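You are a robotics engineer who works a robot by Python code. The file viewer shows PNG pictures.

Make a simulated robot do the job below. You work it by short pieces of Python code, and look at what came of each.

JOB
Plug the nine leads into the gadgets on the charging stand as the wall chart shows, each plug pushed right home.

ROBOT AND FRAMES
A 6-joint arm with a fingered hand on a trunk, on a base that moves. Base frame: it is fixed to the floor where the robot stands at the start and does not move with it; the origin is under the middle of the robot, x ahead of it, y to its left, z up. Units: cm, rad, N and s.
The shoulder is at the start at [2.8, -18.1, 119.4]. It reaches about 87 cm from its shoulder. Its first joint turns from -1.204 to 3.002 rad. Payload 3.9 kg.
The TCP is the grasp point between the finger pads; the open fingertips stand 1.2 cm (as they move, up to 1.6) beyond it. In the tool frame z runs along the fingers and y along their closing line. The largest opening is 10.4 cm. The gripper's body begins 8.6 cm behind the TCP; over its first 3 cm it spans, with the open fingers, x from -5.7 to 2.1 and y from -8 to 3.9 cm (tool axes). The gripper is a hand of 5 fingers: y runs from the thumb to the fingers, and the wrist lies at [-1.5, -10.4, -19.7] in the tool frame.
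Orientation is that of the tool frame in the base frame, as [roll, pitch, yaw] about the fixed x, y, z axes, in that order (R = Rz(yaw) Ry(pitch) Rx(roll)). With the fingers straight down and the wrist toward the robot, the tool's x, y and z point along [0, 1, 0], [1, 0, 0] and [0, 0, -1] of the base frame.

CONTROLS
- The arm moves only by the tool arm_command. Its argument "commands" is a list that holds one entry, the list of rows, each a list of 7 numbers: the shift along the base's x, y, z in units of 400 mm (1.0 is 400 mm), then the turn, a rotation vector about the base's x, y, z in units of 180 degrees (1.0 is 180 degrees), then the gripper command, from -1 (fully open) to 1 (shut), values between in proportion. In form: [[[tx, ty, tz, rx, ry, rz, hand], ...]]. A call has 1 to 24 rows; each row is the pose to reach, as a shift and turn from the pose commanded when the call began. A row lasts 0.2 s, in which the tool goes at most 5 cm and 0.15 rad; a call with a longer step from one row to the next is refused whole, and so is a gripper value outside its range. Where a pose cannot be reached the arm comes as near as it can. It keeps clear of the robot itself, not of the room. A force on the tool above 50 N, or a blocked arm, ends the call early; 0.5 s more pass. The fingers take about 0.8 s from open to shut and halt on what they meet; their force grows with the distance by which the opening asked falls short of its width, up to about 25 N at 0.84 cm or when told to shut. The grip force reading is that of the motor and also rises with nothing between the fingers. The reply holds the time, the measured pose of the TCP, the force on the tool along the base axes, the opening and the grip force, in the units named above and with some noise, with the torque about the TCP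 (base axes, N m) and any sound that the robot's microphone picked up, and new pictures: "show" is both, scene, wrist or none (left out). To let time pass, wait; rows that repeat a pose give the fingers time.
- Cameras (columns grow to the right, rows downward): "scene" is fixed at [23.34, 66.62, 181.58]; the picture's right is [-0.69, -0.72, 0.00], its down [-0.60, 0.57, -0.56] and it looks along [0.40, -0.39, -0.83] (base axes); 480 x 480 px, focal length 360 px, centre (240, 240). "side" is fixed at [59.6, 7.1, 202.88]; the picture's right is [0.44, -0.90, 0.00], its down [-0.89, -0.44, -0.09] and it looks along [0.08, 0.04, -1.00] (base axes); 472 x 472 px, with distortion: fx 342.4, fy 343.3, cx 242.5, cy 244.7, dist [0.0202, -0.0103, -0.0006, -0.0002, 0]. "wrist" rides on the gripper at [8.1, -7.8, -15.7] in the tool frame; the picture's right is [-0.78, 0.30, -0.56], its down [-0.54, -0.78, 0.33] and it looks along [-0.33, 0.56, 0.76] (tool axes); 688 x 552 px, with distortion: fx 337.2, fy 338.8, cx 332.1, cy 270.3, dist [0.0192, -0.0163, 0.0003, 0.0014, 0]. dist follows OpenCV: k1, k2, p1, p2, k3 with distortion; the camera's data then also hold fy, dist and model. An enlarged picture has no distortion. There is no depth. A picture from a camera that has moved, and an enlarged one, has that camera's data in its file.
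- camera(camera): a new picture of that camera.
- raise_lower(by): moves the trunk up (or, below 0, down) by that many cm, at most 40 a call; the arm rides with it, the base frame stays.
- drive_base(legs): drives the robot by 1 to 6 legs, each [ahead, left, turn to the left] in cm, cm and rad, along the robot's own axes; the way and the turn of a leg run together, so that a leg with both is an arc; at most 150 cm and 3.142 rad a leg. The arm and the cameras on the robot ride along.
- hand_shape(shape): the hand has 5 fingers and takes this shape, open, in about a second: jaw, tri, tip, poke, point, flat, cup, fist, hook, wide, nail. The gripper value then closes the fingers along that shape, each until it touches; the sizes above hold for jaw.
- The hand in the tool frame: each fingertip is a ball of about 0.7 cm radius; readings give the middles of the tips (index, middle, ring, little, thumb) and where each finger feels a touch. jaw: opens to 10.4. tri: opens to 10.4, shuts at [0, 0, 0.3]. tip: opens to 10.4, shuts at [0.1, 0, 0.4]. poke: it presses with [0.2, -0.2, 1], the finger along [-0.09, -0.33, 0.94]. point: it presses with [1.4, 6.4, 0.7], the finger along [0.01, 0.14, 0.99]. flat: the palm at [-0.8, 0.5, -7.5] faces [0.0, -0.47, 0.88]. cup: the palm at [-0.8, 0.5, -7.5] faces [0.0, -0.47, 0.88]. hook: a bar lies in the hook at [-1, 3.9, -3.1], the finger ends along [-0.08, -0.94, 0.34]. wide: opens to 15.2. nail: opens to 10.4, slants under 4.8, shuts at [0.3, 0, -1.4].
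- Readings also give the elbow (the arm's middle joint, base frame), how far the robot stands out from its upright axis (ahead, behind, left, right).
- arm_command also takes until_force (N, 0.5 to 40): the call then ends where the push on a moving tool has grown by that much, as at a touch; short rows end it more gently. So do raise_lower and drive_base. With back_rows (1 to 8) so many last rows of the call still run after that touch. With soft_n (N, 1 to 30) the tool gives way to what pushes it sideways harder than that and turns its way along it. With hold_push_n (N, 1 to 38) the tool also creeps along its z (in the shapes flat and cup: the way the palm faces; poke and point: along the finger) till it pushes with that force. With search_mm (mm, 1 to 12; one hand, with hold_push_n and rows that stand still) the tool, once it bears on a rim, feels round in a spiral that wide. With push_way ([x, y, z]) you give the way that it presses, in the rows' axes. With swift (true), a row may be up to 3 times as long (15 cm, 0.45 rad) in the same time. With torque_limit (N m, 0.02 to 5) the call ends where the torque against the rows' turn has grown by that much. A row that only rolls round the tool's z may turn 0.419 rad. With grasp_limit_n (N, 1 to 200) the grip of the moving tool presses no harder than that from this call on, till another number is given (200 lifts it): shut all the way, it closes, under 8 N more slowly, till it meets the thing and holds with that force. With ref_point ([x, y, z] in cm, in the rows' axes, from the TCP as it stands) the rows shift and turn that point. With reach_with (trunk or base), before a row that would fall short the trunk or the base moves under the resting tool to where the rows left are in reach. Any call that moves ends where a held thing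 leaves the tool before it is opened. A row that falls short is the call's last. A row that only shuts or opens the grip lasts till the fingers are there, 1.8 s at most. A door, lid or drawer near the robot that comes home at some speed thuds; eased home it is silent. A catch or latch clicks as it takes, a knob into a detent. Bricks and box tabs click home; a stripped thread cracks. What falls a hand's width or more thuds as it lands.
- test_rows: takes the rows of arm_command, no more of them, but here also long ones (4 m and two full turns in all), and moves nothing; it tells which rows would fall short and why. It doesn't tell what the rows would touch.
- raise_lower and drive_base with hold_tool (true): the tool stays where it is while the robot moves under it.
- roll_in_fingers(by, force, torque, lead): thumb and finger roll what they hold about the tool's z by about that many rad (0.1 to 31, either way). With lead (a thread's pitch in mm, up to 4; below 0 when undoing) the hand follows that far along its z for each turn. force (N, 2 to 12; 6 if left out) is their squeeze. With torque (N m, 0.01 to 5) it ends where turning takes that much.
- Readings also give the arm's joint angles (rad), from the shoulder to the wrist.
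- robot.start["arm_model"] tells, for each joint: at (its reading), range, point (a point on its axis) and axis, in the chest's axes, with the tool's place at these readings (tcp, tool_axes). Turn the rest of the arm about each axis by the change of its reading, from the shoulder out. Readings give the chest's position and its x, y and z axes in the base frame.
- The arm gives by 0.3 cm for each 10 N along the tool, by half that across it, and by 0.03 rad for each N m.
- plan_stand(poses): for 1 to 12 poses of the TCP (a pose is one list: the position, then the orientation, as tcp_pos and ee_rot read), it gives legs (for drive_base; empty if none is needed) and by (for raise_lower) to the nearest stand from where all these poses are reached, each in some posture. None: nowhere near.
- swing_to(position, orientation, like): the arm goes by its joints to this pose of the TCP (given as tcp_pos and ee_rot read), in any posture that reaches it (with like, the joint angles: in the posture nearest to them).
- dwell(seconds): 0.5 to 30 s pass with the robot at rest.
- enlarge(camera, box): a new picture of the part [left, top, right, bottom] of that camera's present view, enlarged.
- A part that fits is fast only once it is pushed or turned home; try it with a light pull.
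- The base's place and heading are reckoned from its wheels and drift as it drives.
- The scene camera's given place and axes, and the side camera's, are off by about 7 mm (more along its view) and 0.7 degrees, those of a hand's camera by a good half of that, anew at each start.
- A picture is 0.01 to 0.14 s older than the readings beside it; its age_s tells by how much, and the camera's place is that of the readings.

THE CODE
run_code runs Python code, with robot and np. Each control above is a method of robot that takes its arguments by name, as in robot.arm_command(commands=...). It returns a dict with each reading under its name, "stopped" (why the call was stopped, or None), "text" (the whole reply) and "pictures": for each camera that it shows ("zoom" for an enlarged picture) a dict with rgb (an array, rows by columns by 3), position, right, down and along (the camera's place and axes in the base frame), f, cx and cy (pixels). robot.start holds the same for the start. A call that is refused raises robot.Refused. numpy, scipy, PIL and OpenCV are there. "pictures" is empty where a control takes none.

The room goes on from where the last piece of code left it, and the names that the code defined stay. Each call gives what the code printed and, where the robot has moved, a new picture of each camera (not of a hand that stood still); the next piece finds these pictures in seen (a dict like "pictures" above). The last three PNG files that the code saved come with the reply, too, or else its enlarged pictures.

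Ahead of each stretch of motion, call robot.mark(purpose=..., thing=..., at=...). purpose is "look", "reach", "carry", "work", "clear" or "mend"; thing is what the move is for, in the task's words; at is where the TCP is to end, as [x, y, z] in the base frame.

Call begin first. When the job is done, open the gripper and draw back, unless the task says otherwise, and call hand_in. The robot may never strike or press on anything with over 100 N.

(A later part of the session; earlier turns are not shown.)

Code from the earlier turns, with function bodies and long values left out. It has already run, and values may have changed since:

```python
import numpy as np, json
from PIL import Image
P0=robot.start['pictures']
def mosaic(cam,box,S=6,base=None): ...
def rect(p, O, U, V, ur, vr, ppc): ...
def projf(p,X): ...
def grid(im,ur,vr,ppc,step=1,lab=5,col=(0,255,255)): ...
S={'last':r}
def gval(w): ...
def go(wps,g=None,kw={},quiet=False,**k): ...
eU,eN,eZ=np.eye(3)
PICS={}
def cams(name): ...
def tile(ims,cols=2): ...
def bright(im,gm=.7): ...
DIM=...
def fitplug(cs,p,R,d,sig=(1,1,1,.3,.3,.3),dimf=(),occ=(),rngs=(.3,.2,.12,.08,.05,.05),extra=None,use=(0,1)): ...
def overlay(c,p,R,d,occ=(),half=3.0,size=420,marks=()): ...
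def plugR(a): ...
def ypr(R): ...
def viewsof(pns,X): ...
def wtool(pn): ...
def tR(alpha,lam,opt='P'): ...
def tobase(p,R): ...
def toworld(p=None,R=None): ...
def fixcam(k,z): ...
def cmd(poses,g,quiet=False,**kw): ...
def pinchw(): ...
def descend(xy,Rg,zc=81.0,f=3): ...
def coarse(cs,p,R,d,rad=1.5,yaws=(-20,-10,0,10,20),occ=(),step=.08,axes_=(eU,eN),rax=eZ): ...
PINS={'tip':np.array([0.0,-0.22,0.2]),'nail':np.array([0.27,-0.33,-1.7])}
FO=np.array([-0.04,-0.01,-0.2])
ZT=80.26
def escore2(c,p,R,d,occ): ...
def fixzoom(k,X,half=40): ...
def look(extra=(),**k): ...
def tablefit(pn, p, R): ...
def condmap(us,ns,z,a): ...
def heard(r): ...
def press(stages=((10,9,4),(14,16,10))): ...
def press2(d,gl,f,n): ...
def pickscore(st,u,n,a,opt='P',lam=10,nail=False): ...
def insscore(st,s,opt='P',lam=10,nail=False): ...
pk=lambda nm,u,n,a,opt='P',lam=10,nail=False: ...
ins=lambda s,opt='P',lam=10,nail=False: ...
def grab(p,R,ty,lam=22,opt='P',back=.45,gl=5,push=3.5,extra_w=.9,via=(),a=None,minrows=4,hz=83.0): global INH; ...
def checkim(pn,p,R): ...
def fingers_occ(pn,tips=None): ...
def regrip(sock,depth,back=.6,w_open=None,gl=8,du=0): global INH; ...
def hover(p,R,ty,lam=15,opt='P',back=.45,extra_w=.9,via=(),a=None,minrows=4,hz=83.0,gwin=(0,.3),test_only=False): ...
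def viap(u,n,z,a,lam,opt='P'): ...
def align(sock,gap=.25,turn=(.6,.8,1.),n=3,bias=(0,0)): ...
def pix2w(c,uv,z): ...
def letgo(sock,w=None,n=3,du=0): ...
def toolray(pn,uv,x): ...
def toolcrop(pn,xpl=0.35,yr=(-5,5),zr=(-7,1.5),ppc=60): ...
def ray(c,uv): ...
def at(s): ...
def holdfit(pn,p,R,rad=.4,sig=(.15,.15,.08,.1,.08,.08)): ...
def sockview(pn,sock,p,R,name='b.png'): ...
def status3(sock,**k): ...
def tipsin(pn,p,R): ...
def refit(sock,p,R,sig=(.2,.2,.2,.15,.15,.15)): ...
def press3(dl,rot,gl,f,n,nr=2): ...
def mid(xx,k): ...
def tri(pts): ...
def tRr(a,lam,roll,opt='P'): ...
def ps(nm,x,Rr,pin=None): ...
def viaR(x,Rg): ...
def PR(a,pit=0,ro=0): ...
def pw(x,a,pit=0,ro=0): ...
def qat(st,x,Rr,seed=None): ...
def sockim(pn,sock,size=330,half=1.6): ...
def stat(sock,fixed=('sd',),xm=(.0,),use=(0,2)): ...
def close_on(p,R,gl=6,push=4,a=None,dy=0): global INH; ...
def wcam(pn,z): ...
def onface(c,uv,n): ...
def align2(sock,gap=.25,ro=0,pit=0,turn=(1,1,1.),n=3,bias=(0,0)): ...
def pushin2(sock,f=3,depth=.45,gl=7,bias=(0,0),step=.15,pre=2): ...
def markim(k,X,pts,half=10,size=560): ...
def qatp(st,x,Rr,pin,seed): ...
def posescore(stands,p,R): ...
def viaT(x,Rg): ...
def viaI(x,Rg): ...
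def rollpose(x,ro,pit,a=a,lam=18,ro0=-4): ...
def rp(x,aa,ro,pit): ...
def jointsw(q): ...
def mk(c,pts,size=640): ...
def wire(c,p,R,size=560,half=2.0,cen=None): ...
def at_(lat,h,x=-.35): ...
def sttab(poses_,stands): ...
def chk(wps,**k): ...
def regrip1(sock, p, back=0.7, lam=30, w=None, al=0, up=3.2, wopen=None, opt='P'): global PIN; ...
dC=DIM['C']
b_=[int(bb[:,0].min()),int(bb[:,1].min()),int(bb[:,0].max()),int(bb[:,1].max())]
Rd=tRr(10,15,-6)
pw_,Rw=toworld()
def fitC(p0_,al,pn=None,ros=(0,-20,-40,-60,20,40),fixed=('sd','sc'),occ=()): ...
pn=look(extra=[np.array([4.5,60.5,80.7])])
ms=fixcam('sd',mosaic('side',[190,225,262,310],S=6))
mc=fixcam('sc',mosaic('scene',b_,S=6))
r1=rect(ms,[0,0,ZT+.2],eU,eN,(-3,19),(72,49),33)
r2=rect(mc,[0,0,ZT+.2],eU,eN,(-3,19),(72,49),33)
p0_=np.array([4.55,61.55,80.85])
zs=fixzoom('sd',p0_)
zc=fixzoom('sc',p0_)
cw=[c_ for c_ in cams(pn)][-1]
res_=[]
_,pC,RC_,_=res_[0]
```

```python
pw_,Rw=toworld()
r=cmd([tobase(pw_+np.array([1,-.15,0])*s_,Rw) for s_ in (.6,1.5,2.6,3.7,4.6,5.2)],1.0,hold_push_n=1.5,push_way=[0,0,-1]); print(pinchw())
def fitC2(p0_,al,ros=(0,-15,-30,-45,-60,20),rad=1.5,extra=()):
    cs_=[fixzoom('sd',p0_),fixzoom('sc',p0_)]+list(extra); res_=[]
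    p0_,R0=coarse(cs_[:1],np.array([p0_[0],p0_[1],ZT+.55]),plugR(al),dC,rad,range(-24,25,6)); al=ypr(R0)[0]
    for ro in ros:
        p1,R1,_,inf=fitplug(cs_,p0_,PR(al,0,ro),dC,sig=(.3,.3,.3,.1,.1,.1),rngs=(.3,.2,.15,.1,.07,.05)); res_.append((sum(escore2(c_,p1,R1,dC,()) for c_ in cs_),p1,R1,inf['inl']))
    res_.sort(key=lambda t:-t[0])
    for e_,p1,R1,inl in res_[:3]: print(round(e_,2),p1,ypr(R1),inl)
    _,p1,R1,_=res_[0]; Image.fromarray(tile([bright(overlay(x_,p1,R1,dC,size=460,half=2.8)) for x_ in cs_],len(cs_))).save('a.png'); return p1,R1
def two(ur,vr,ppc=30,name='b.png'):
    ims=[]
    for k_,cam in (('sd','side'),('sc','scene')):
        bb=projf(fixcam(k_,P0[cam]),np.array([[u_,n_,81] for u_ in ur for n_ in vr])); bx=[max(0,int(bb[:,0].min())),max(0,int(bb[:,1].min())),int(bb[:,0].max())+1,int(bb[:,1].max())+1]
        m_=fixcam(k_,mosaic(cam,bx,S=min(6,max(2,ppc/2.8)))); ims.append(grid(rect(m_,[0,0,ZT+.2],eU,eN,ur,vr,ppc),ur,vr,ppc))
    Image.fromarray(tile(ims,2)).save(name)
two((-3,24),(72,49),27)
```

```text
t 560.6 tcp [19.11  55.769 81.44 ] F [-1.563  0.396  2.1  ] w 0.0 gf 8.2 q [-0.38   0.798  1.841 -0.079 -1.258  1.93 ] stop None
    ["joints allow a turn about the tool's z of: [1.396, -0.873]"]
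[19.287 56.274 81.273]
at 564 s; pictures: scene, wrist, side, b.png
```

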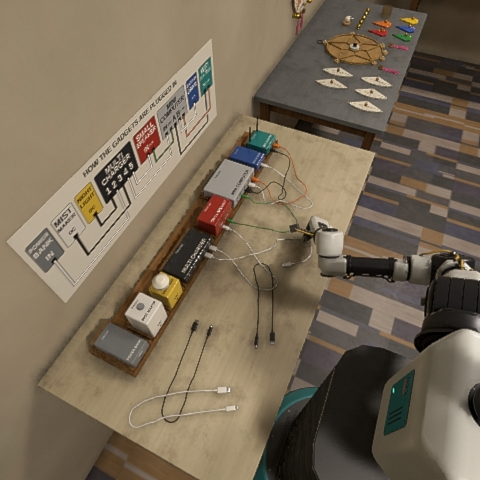

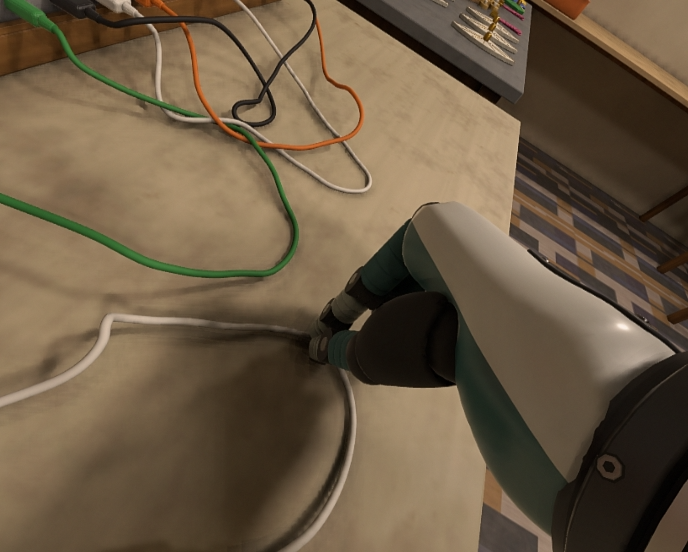

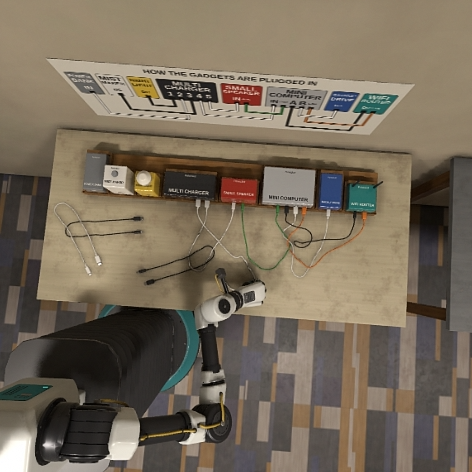

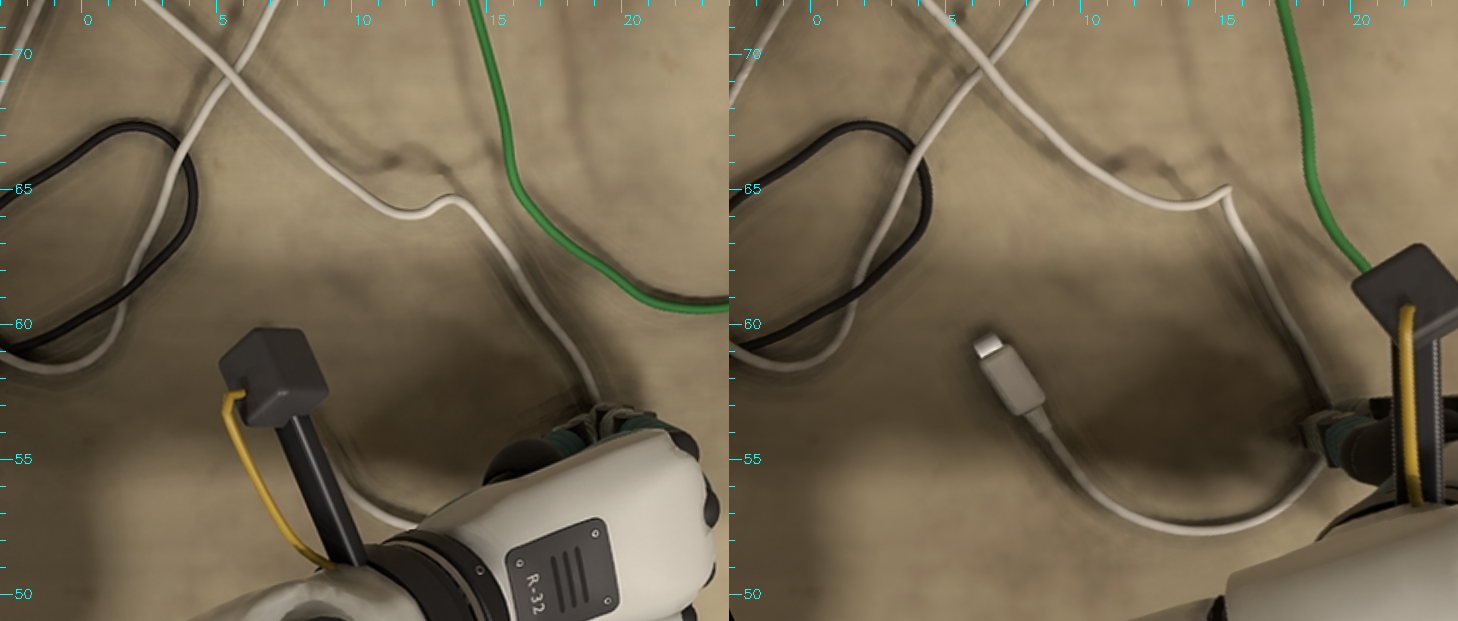

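```python
x0=pinchw(); _,Rw=toworld(); Rg=tR(30,20); xa=np.array([7.7,57.4,80.9])
wps=[viaR(x0+[0,0,.8],Rw),viaR(x0+[-2,.3,3.2],Rw),tobase(np.array([xa[0]+.8,xa[1],86])-Rg@PINS['nail'],Rg)]
Q=chk(wps+[tobase(xa-Rg@PINS['nail'],Rg)])
robot.mark(purpose='reach',thing='small plug of the white lead',at=list(map(float,tobase(xa-Rg@PINS['nail'],Rg)[0])))
r=go(wps,gval(3.0),gwin=(0,.5),minrows=6)
pn=look(extra=[np.array([7.4,57.9,80.7])]); two((-3,24),(72,49),27)
```

```text
rows 6 err 0.0001 margin 0.42 min|j6| 1.04 maxstep 0.14 end [-0.401  0.588  1.946 -0.088 -1.038  1.608]
cond [-0.26 -0.21 -0.2  -0.2  -0.18 -0.26 -0.32] q2min 0.59 body 0.53
every row is in reach
fingertips at the last pose, as now bent (base frame): [[56.2, 13.9, 79.0], [54.0, 11.7, 84.3], [52.7, 10.5, 84.4], [51.8, 9.6, 84.5], [55.3, 14.2, 78.7]]
t 568.5 tcp [ 8.147 57.193 84.31 ] F [-0.332 -0.3    0.1  ] w 2.64 gf 0.1 q [-0.482  0.822  2.105  0.017 -1.14   1.768] stop None
    ["joints allow a turn about the tool's z of: [1.047, -0.349]"]
w178 n 10 jit [-0.121  0.083 -0.06   0.    -0.001  0.001] tool [ 8.467 57.681 84.346]
at 569 s; pictures: scene, wrist, side, b.png
```

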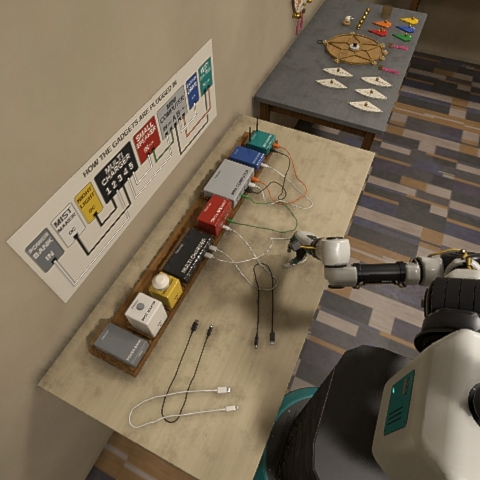

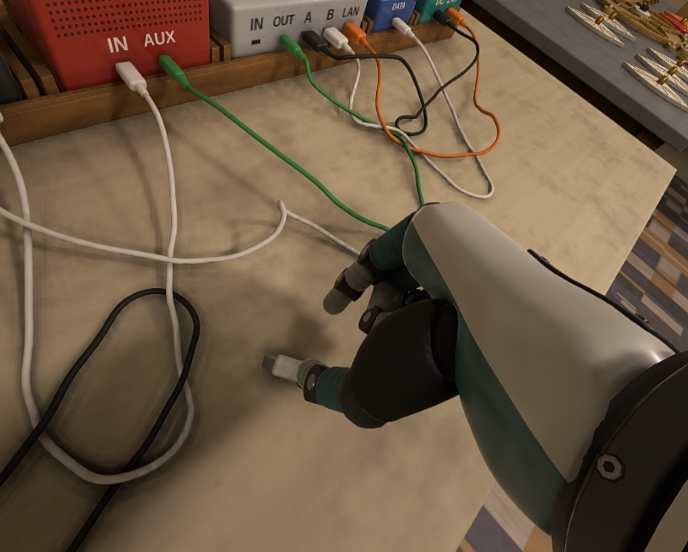

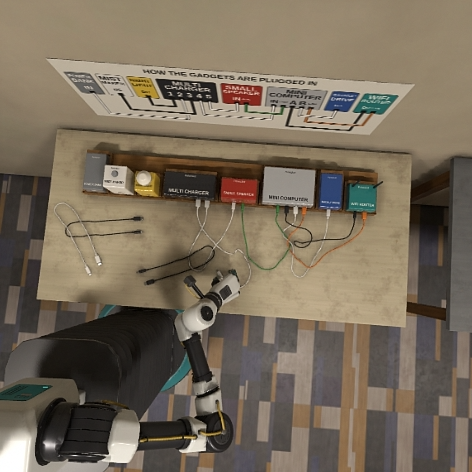

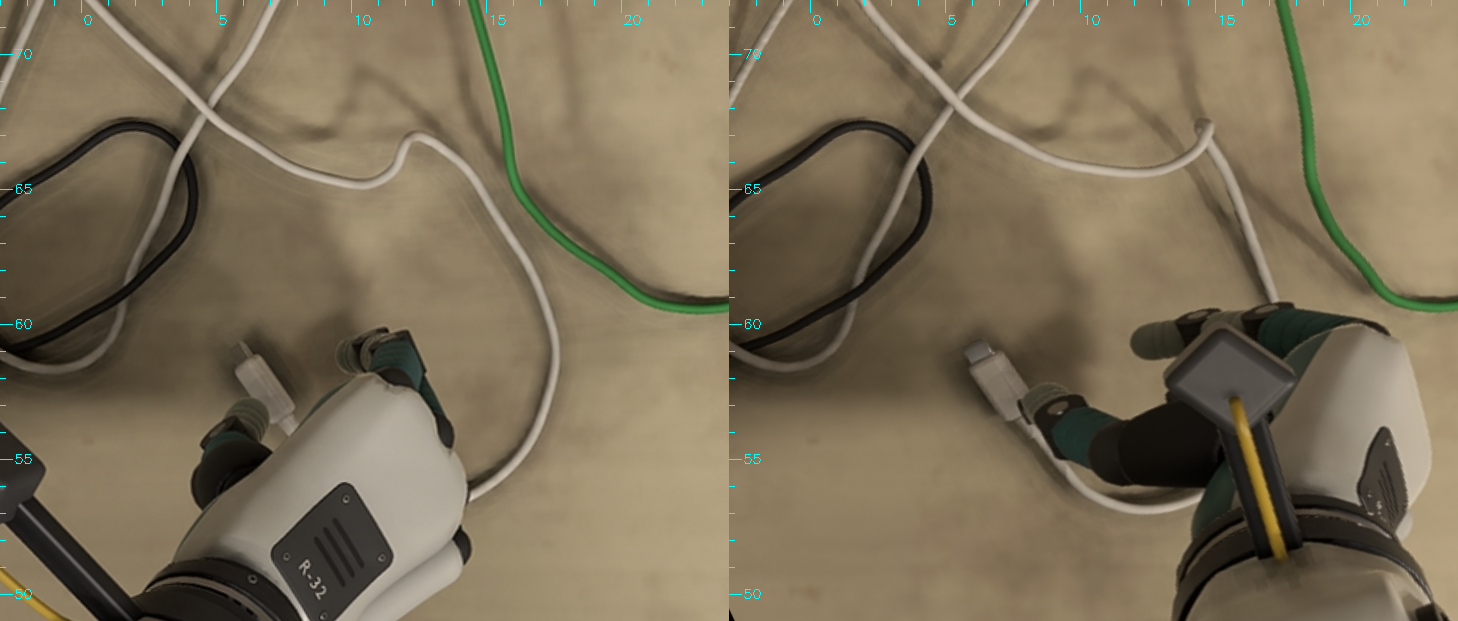

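```python
p0_=np.array([6.9,57.6,80.8]); ex=viewsof([pn],p0_); print(len(ex))
pC,RC_=fitC2(p0_,34,extra=ex,rad=.8)
Image.fromarray(tile([wire(x_,pC,None,520,2.6) for x_ in [fixzoom('sd',pC),fixzoom('sc',pC)]+ex],3)).save('b.png')
```

```text
1
9.14 [ 6.855 57.561 81.02 ] [ 34.6  -1.3 -44.8] [0.64, 0.64, 0.69]
9.12 [ 6.855 57.56  81.019] [ 34.6  -1.1 -43.1] [0.72, 0.59, 0.68]
9.09 [ 6.86  57.567 80.999] [ 34.7  -0.6 -48.7] [0.76, 0.61, 0.64]
at 569 s; pictures: a.png, b.png
```

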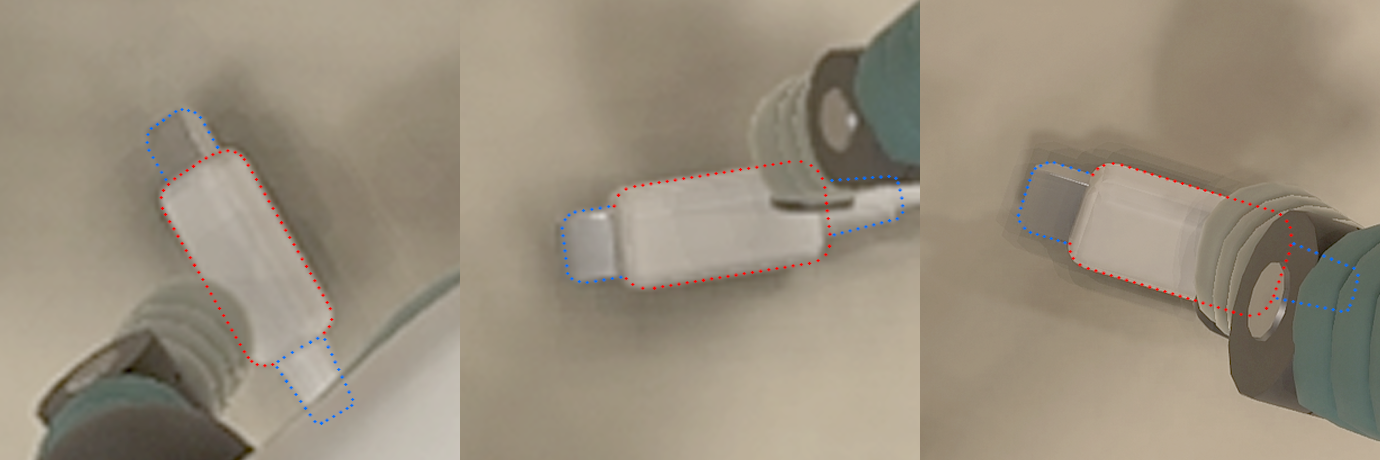

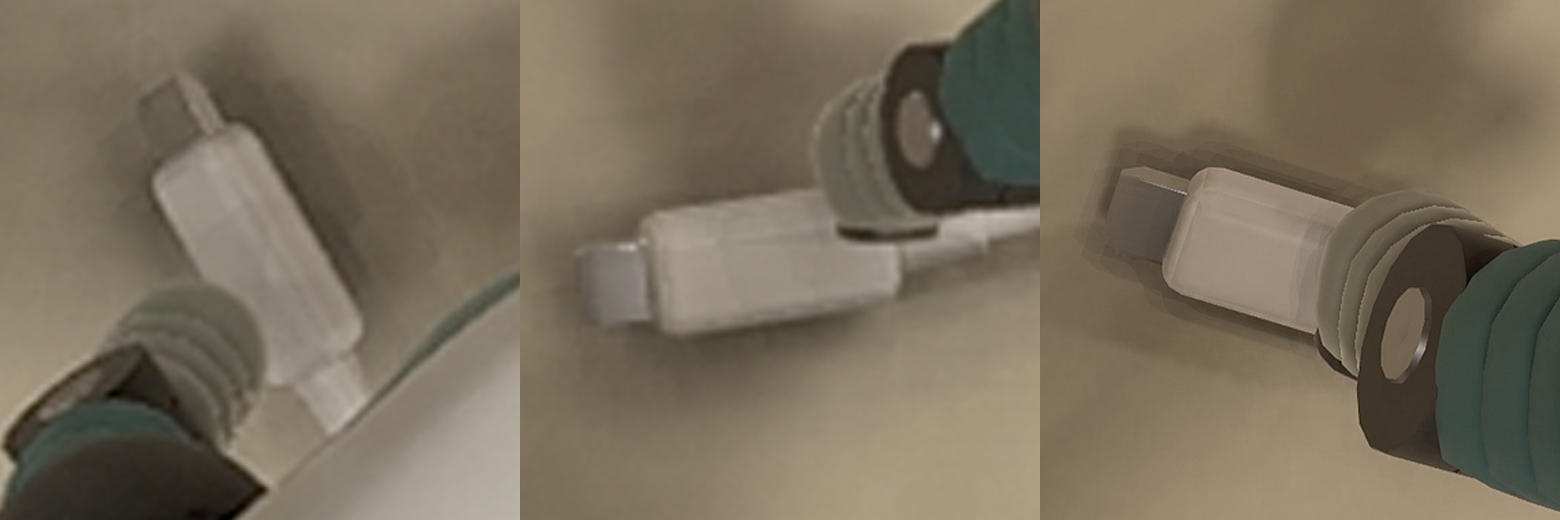

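```python
Rd=tRr(14,12,0); x0=pinchw()
wps=[viaR([13,58.3,84.3],tRr(22,16,0)),viaR([17.4,58.8,82.3],Rd)]
Q=chk(wps+[viaR([17.4,58.8,81.2],Rd),viaR([22.3,55.1,81.2],Rd)])
robot.mark(purpose='mend',thing='curl in the white lead',at=list(map(float,viaR([22.3,55.1,81.2],Rd)[0])))
r=go(wps,gval(.1),gwin=(0,.7),minrows=5); print(r['fingertips'])
pn=look(); c=cams(pn)[PICS[pn]['pinch']]; pt,Rt=wtool(pn); tp=pt+(np.array(r['fingertips'])[[0,4]]+FO)@Rt.T; print(tp)
mid_=tp.mean(0); Image.fromarray(mk(c,[np.r_[mid_[:2]+Rt[:2,0]*s_,ZT+.2] for s_ in (0,1,2,3)],688)).save('a.png')
```

```text
rows 5 err 0.0001 margin 0.42 min|j6| 1.09 maxstep 0.16 end [-0.51   1.056  1.798  0.212 -1.089  1.977]
cond [-0.18 -0.18 -0.2  -0.28 -0.23 -0.16] q2min 0.75 body 0.69
every row is in reach
fingertips at the last pose, as now bent (base frame): [[60.3, -2.6, 80.9], [57.3, -1.7, 85.7], [55.6, -2.4, 86.3], [54.5, -2.9, 86.6], [57.7, 1.1, 81.0]]
t 570.0 tcp [17.256 58.5   82.54 ] F [ 0.6   -0.664  0.3  ] w 0.0 gf 5.9 q [-0.253  0.798  1.848  0.098 -1.33   1.737] stop None
    ["joints allow a turn about the tool's z of: [1.047, -0.873]"]
[[0.24, 0.48, 0.53], [-0.89, -0.42, -4.67], [-2.42, -0.75, -5.51], [-3.58, -0.95, -6.25], [0.0, -0.76, 0.29]]
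w179 n 0 jit [0. 0. 0. 0. 0. 0.] tool [17.478 59.002 82.516]
[[17.869 59.374 82.235]
 [16.736 58.796 82.421]]
at 570 s; pictures: scene, wrist, side, a.png
```

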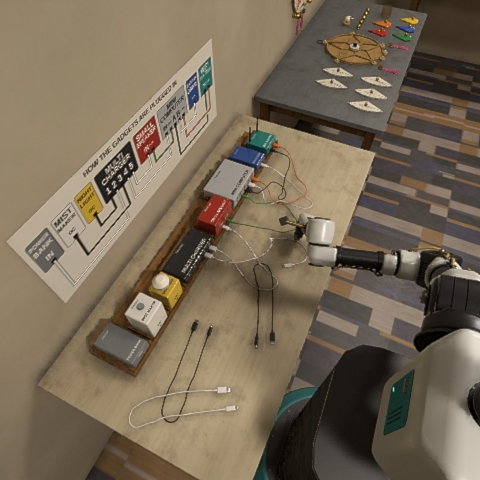

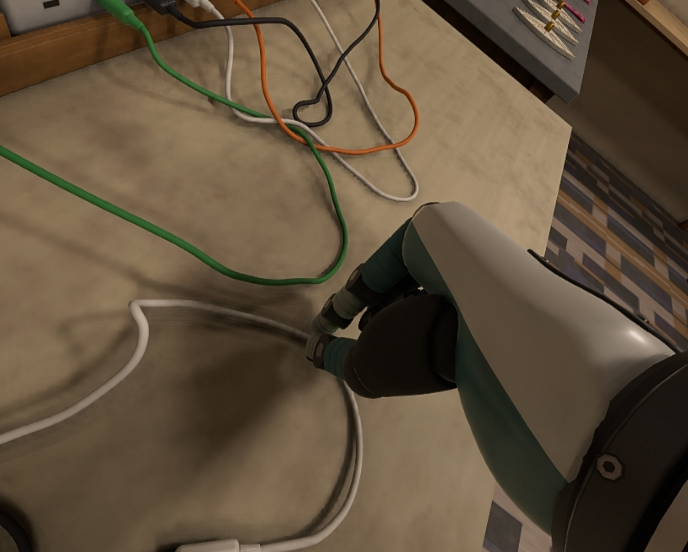

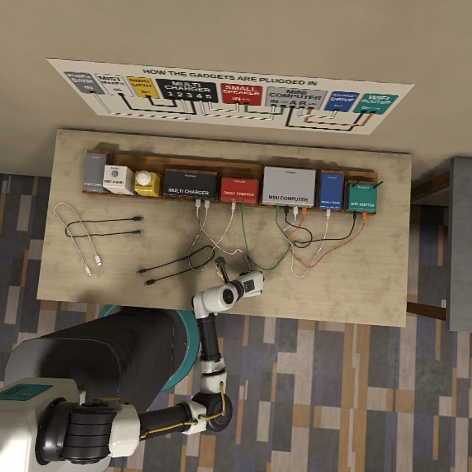

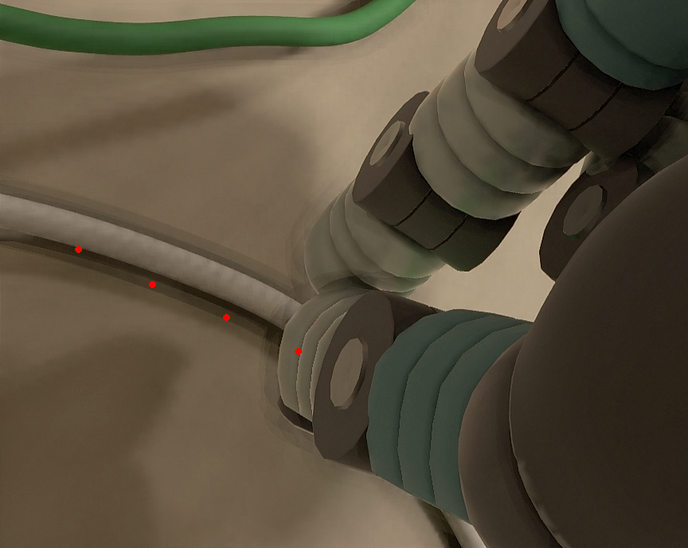

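```python
x0=pinchw(); xs=x0[:2]+plugR(14)[:2,1]*-.25
r=descend(xs,Rd,zc=81.15,f=2.5)
pw_,Rw=toworld(); dv=np.array([.8,-.6,0])
r=cmd([tobase(pw_+dv*s_,Rw) for s_ in (.4,1.3,2.4,3.4,4.3,5,5.6,6.0,6.2,6.2)],S['g'],hold_push_n=3,push_way=[0,0,-1]); print(pinchw())
two((-3,26),(76,48),25)
```

```text
t 572.1 tcp [17.544 58.441 81.33 ] F [0.72 0.47 2.7 ] w 0.0 gf 8.0 q [-0.237  0.763  1.805  0.072 -1.306  1.709] stop stopped in row 8: the force on the tool changed by as much as was asked; the commanded pose now lies on the row's line, as far along as the tool got
    ["joints allow a turn about the tool's z of: [1.222, -1.222]", "stopped in row 8: the force on the tool changed by as much as was asked; the commanded pose now lies on the row's line, as far along as the tool got"]
pinch at [17.68  58.956 81.139]
t 574.3 tcp [22.488 54.772 81.27 ] F [-1.304  0.509  2.7  ] w 0.0 gf 7.7 q [-0.525  1.084  1.805  0.225 -1.087  1.997] stop None
    ["joints allow a turn about the tool's z of: [1.571, -0.175]"]
[22.595 55.249 81.077]
at 574 s; pictures: scene, wrist, side, b.png
```

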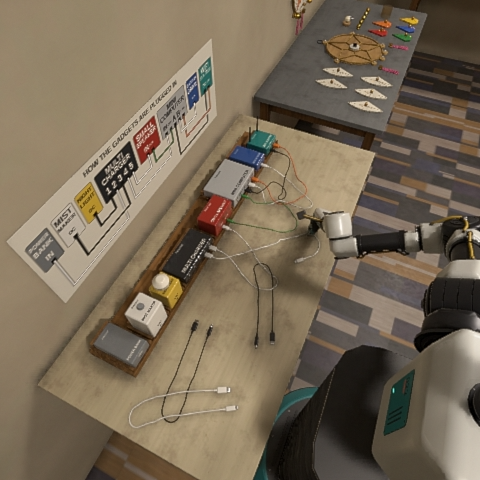

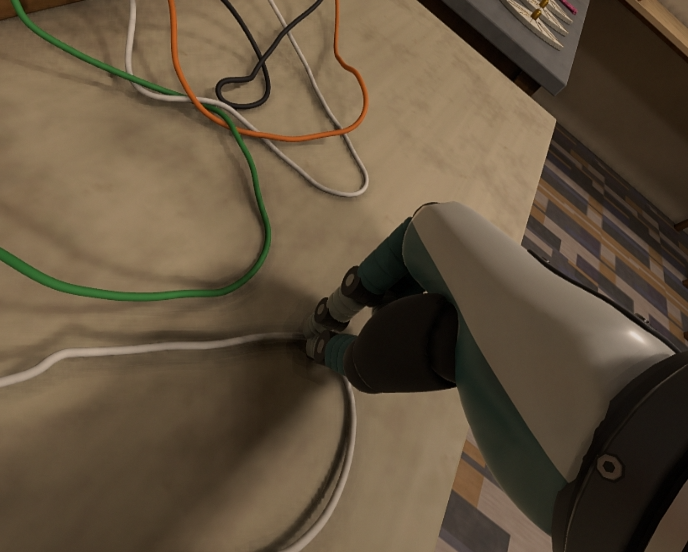

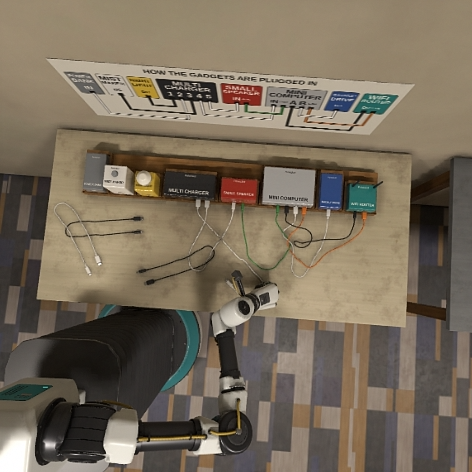

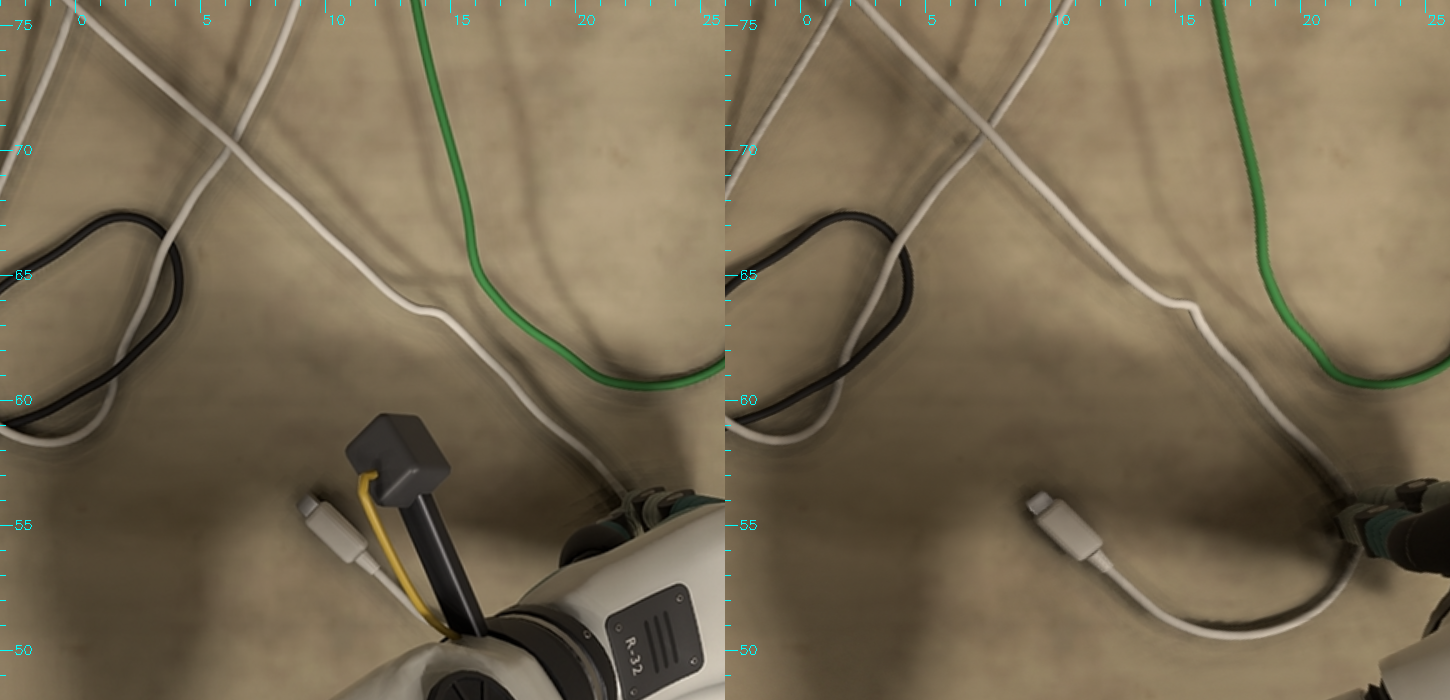

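```python
pC,RC_=fitC2(np.array([10.5,54.7,80.7]),46,rad=.6)
pw_,Rw=toworld()
r=cmd([tobase(pw_+dv*s_,Rw) for s_ in (.3,.5,.5,.5,.5,.5,.5,.5,.5,.5,.5,.5)],S['g'],hold_push_n=3,push_way=[0,0,-1])
x0=pinchw(); _,Rw=toworld()
wps=[viaR(x0-dv*1.2,Rw),viaR(x0-dv*1.8+[0,0,1.2],Rw),viaR(x0-dv*3+[0,0,3.2],Rw)]
Q=chk(wps); r=go(wps,gval(1.5),vmax=1.5,gwin=(.3,1))
pC,RC_=fitC2(pC,46,rad=1.2); two((-3,26),(76,48),25)
```

```text
7.53 [10.475 54.723 80.939] [45.2 -1.5 15.9] [0.74, 0.76]
7.43 [10.459 54.732 80.894] [ 46.    1.3 -40.6] [0.66, 0.7]
7.43 [10.454 54.737 80.893] [ 45.9   1.6 -33.7] [0.74, 0.64]
t 576.9 tcp [22.939 54.414 81.27 ] F [-1.579  0.08   3.1  ] w 0.0 gf 8.1 q [-0.559  1.117  1.803  0.236 -1.063  2.032] stop None
    ['mean force: [-0.05, 2.59, 3.17]', "joints allow a turn about the tool's z of: [1.571, -0.175]"]
rows 2 err 0.0000 margin 0.61 min|j6| 1.06 maxstep 0.08 end [-0.506  1.142  1.889  0.279 -1.177  2.022]
cond [-0.14 -0.15 -0.1 ] q2min 1.06 body 1.00
every row is in reach
fingertips at the last pose, as now bent (base frame): [[60.3, 1.7, 84.2], [58.0, 0.3, 90.0], [56.4, -0.6, 90.4], [55.3, -1.1, 90.5], [59.4, 1.9, 84.0]]
t 579.2 tcp [20.526 56.043 84.47 ] F [ 0.145  0.373 -0.2  ] w 1.42 gf 0.0 q [-0.538  1.175  1.911  0.279 -1.178  2.063] stop None
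    ["joints allow a turn about the tool's z of: [1.047, 0.0]"]
5.06 [10.651 55.45  80.811] [ 20.6   0.5 -13.7] [0.4, 0.06]
5.04 [10.609 55.461 80.782] [ 23.7   1.1 -29.1] [0.35, 0.06]
5.01 [10.645 55.458 80.808] [21.1  0.7 -0.5] [0.33, 0.06]
at 579 s; pictures: scene, wrist, side, a.png, b.png
```

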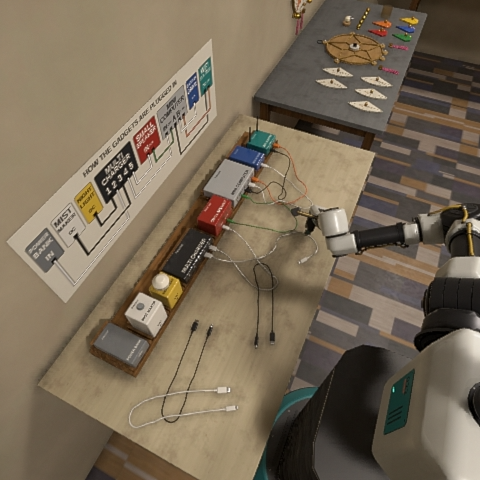

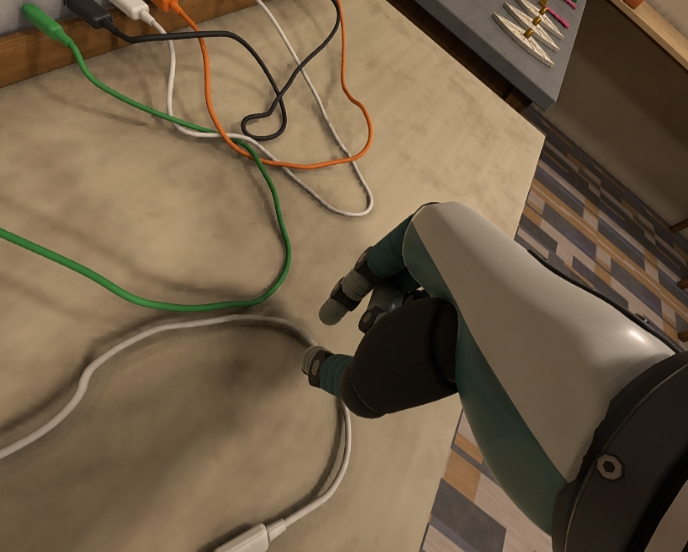

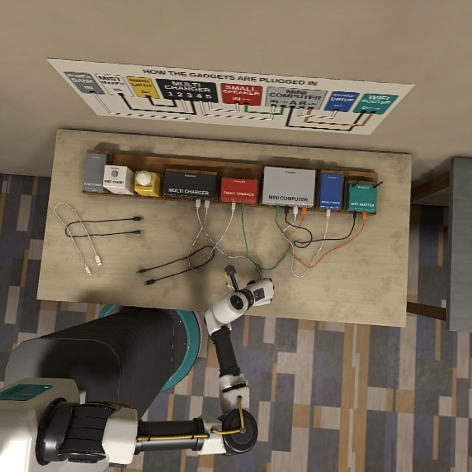

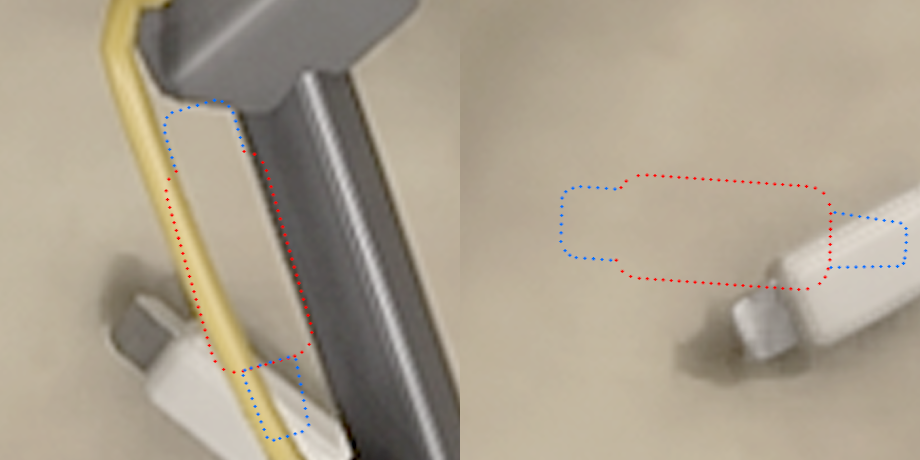

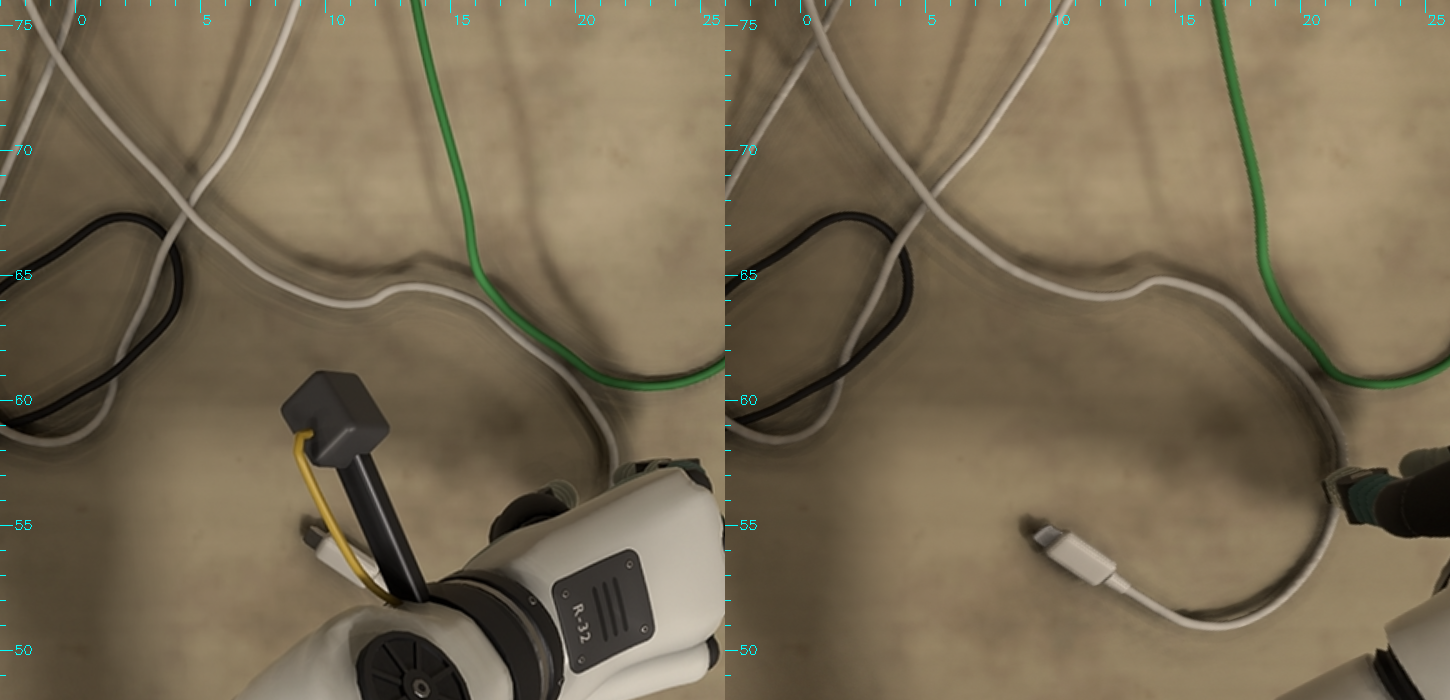

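```python
p0_=np.array([10.7,53.7,80.85]); pn=look(extra=[p0_]); cw=cams(pn)[-1]; zc=fixzoom('sc',p0_); zs=fixzoom('sd',p0_); res_=[]
for ro in (0,-15,-30,-45,-60,20):
    p1,R1,_,inf=fitplug([zc,cw],p0_,PR(56,0,ro),dC,sig=(.3,.3,.3,.1,.1,.1),rngs=(.4,.3,.2,.15,.1,.07,.05)); res_.append((escore2(cw,p1,R1,dC,())+escore2(zc,p1,R1,dC,()),p1,R1,inf['inl']))
res_.sort(key=lambda t:-t[0])
for e_,p1,R1,inl in res_[:6]: print(round(e_,2),p1,ypr(R1),inl)
_,pC,RC_,_=res_[0]
Image.fromarray(tile([bright(overlay(x_,pC,RC_,dC,size=560,half=2.6)) for x_ in (zs,zc,cw)],3)).save('a.png')
```

```text
w180 n 0 jit [0. 0. 0. 0. 0. 0.] tool [20.746 56.555 84.228]
6.22 [10.968 53.658 80.797] [ 55.2   1.3 -38.2] [0.63, 0.44]
6.2 [10.963 53.656 80.801] [ 55.2   1.7 -35.7] [0.65, 0.42]
5.56 [11.032 53.719 80.609] [ 55.7  -0.5 -65.6] [0.72, 0.36]
5.46 [10.939 53.638 80.882] [ 55.7   0.2 -16.5] [0.59, 0.37]
5.41 [10.957 53.631 80.887] [55.9 -1.5 20.9] [0.72, 0.35]
5.31 [10.958 53.65  80.898] [56.1 -2.  11.7] [0.49, 0.34]
at 579 s; pictures: a.png
```

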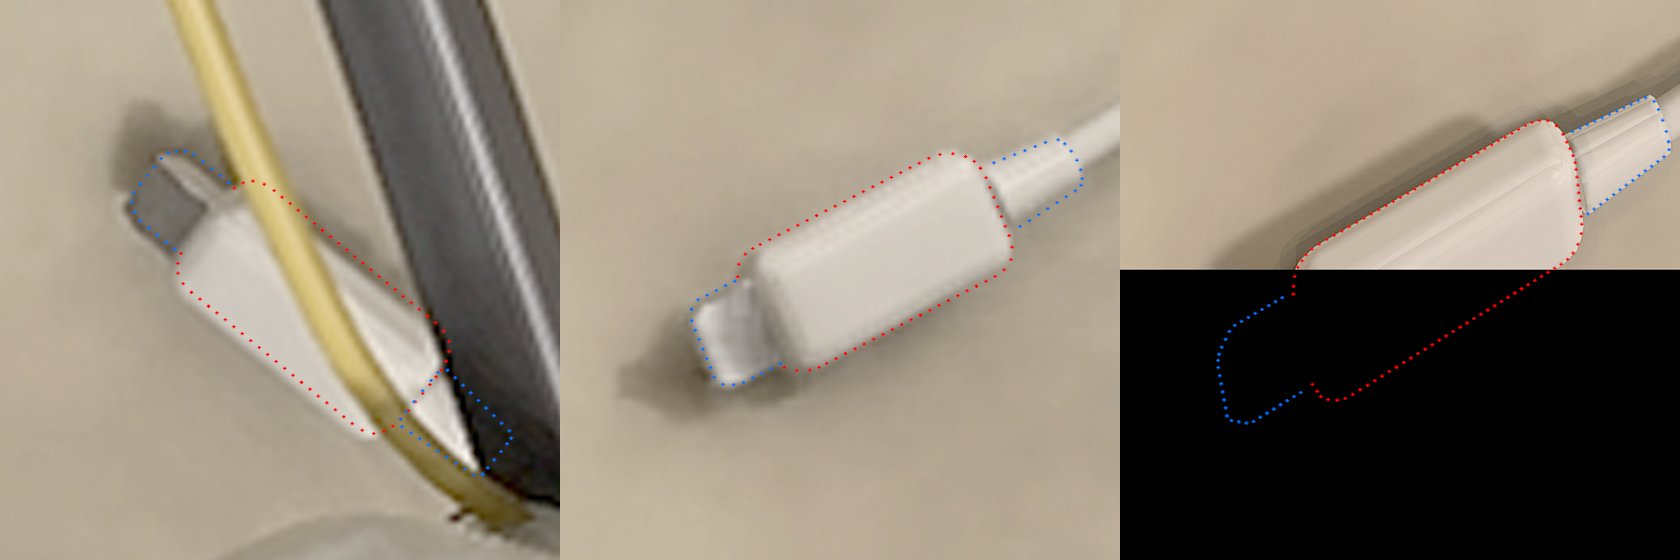

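```python
poses_={'pickC':([11.4,53.4,80.9],55,20),'hovC':([11.4,53.4,85.5],55,20),'pick15':([11.4,53.4,80.9],55,14),'hov15':([11.4,53.4,85.5],55,14),'mid':([15,65,88],25,20),'PIN':([22.2,80.5,84.5],0,20),'PINtip':([22.2,80.8,86.2],0,30)}
sttab(poses_,[(-33.45,20.3,2.2,dz_) for dz_ in (0,3,6,9,12,14,15.4)]+[(-33.45,16,2.2,6),(-33.45,17,2.2,9),(-28,17,2.2,6),(-28,15,2.2,4),(-25,14,2.2,3),(-25,12,2.2,0),(-20,12,0,0),(-22,14,0,3)])
print(S['last']['trunk travel left (down, up)'])
```

```text
pickC   hovC pick15  hov15    mid    PIN PINtip
(-33.45, 20.3, 2.2, 0)  -1.00  -1.00  -1.00  -1.00  -1.00   0.33   0.42
(-33.45, 20.3, 2.2, 3)  -1.00  -1.00  -1.00  -1.00   0.19   0.26   0.39
(-33.45, 20.3, 2.2, 6)  -1.00  -1.00  -1.00  -1.00   0.29   0.17   0.31
(-33.45, 20.3, 2.2, 9)   0.14  -1.00   0.19  -1.00   0.38   0.04   0.22
(-33.45, 20.3, 2.2, 12)   0.22   0.06   0.29   0.11   0.46  -1.00   0.09
(-33.45, 20.3, 2.2, 14)   0.25   0.15   0.32   0.21   0.51  -1.00  -0.05
(-33.45, 20.3, 2.2, 15.4)   0.25   0.20   0.32   0.26   0.54  -1.00  -1.00
(-33.45, 16, 2.2, 6)     0.16  -1.00   0.21  -1.00   0.42  -1.00   0.01
(-33.45, 17, 2.2, 9)     0.24   0.00   0.29   0.05   0.46  -1.00  -0.07
(-28, 17, 2.2, 6)        0.24  -1.00   0.28  -1.00   0.43   0.11   0.26
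(-28, 15, 2.2, 4)        0.23  -1.00   0.26  -1.00   0.44   0.00   0.20
(-25, 14, 2.2, 3)        0.29   0.07   0.31   0.16   0.47   0.05   0.23
(-25, 12, 2.2, 0)        0.24  -1.00   0.28   0.13   0.47  -0.06   0.17
(-20, 12, 0, 0)          0.36   0.25   0.37   0.27   0.48   0.03   0.22
(-22, 14, 0, 3)          0.38   0.26   0.39   0.28   0.52   0.07   0.24
[-36.0, 9.7]
at 579 s; pictures: none, as the robot has not moved
```

```python
aC=55.; fw,lf=plugR(aC)[:,0],plugR(aC)[:,1]
Rd=tRr(24,5,-16); TN=np.array([-.04,-.8,.9]); top=np.array([10.965,53.657,81.45])-lf*.2
def viaT_(x,Rg): return tobase(np.array(x,float)-Rg@TN,Rg)
wps=[viaT_(top+[3,1,2.4],tRr(20,8,-10)),viaT_(top+[0,0,.8],Rd)]
Q=chk(wps+[viaT_(top+[0,0,-.5],Rd),viaT_(top+[2.5,4,-.5],Rd)])
robot.mark(purpose='mend',thing='small white plug leaning on its bevel',at=list(map(float,viaT_(top+[0,0,-.4],Rd)[0])))
r=go(wps,gval(.1),gwin=(0,.6),minrows=5); print(r['fingertips'])
pn=look(); c=cams(pn)[PICS[pn]['pinch']]; pt,Rt=wtool(pn); occ=fingers_occ(pn)
p1,R1,_,inf=fitplug([c],np.array([10.965,53.657,80.88]),PR(55,0,-43),dC,sig=(.3,.1,.1,.05,.05,.1),occ=occ,rngs=(.3,.2,.15,.1,.07,.05)); print(p1,ypr(R1),inf['inl'])
nail=pt+Rt@(np.array(r['fingertips'][4])+FO+[0,-.05,.81]); print(nail,(nail-p1)@plugR(aC))
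Image.fromarray(tile([bright(overlay(c,p1,R1,dC,occ,size=600,half=3))],1)).save('a.png')
```

```text
rows 5 err 0.0000 margin 0.48 min|j6| 1.18 maxstep 0.31 end [-0.254  0.504  1.845 -0.425 -1.276  1.494]
cond [-0.09 -0.12 -0.2  -0.31 -0.34 -0.36] q2min 0.49 body 0.43
every row is in reach
fingertips at the last pose, as now bent (base frame): [[59.7, 7.0, 82.2], [56.5, 8.3, 86.5], [55.0, 7.4, 87.3], [54.0, 6.7, 87.6], [57.7, 9.0, 81.5]]
t 580.8 tcp [11.208 53.486 83.37 ] F [0.291 0.745 0.7  ] w 0.0 gf 7.8 q [-0.382  0.476  2.018 -0.483 -1.349  1.513] stop None
    ["joints allow a turn about the tool's z of: [1.047, -0.698]"]
[[0.2, 0.34, 0.36], [-0.89, -0.39, -5.0], [-2.5, -0.7, -5.87], [-3.63, -0.71, -6.45], [-0.03, -0.72, 0.29]]
w181 n 10 jit [-0.024  0.012  0.024  0.     0.001 -0.   ] tool [11.296 53.9   83.477]
[10.896 53.526 80.873] [ 55.5  -0.6 -41.8] [0.93]
[10.839 53.708 82.392] [ 0.151 -0.117  1.519]
at 581 s; pictures: scene, wrist, side, a.png
```

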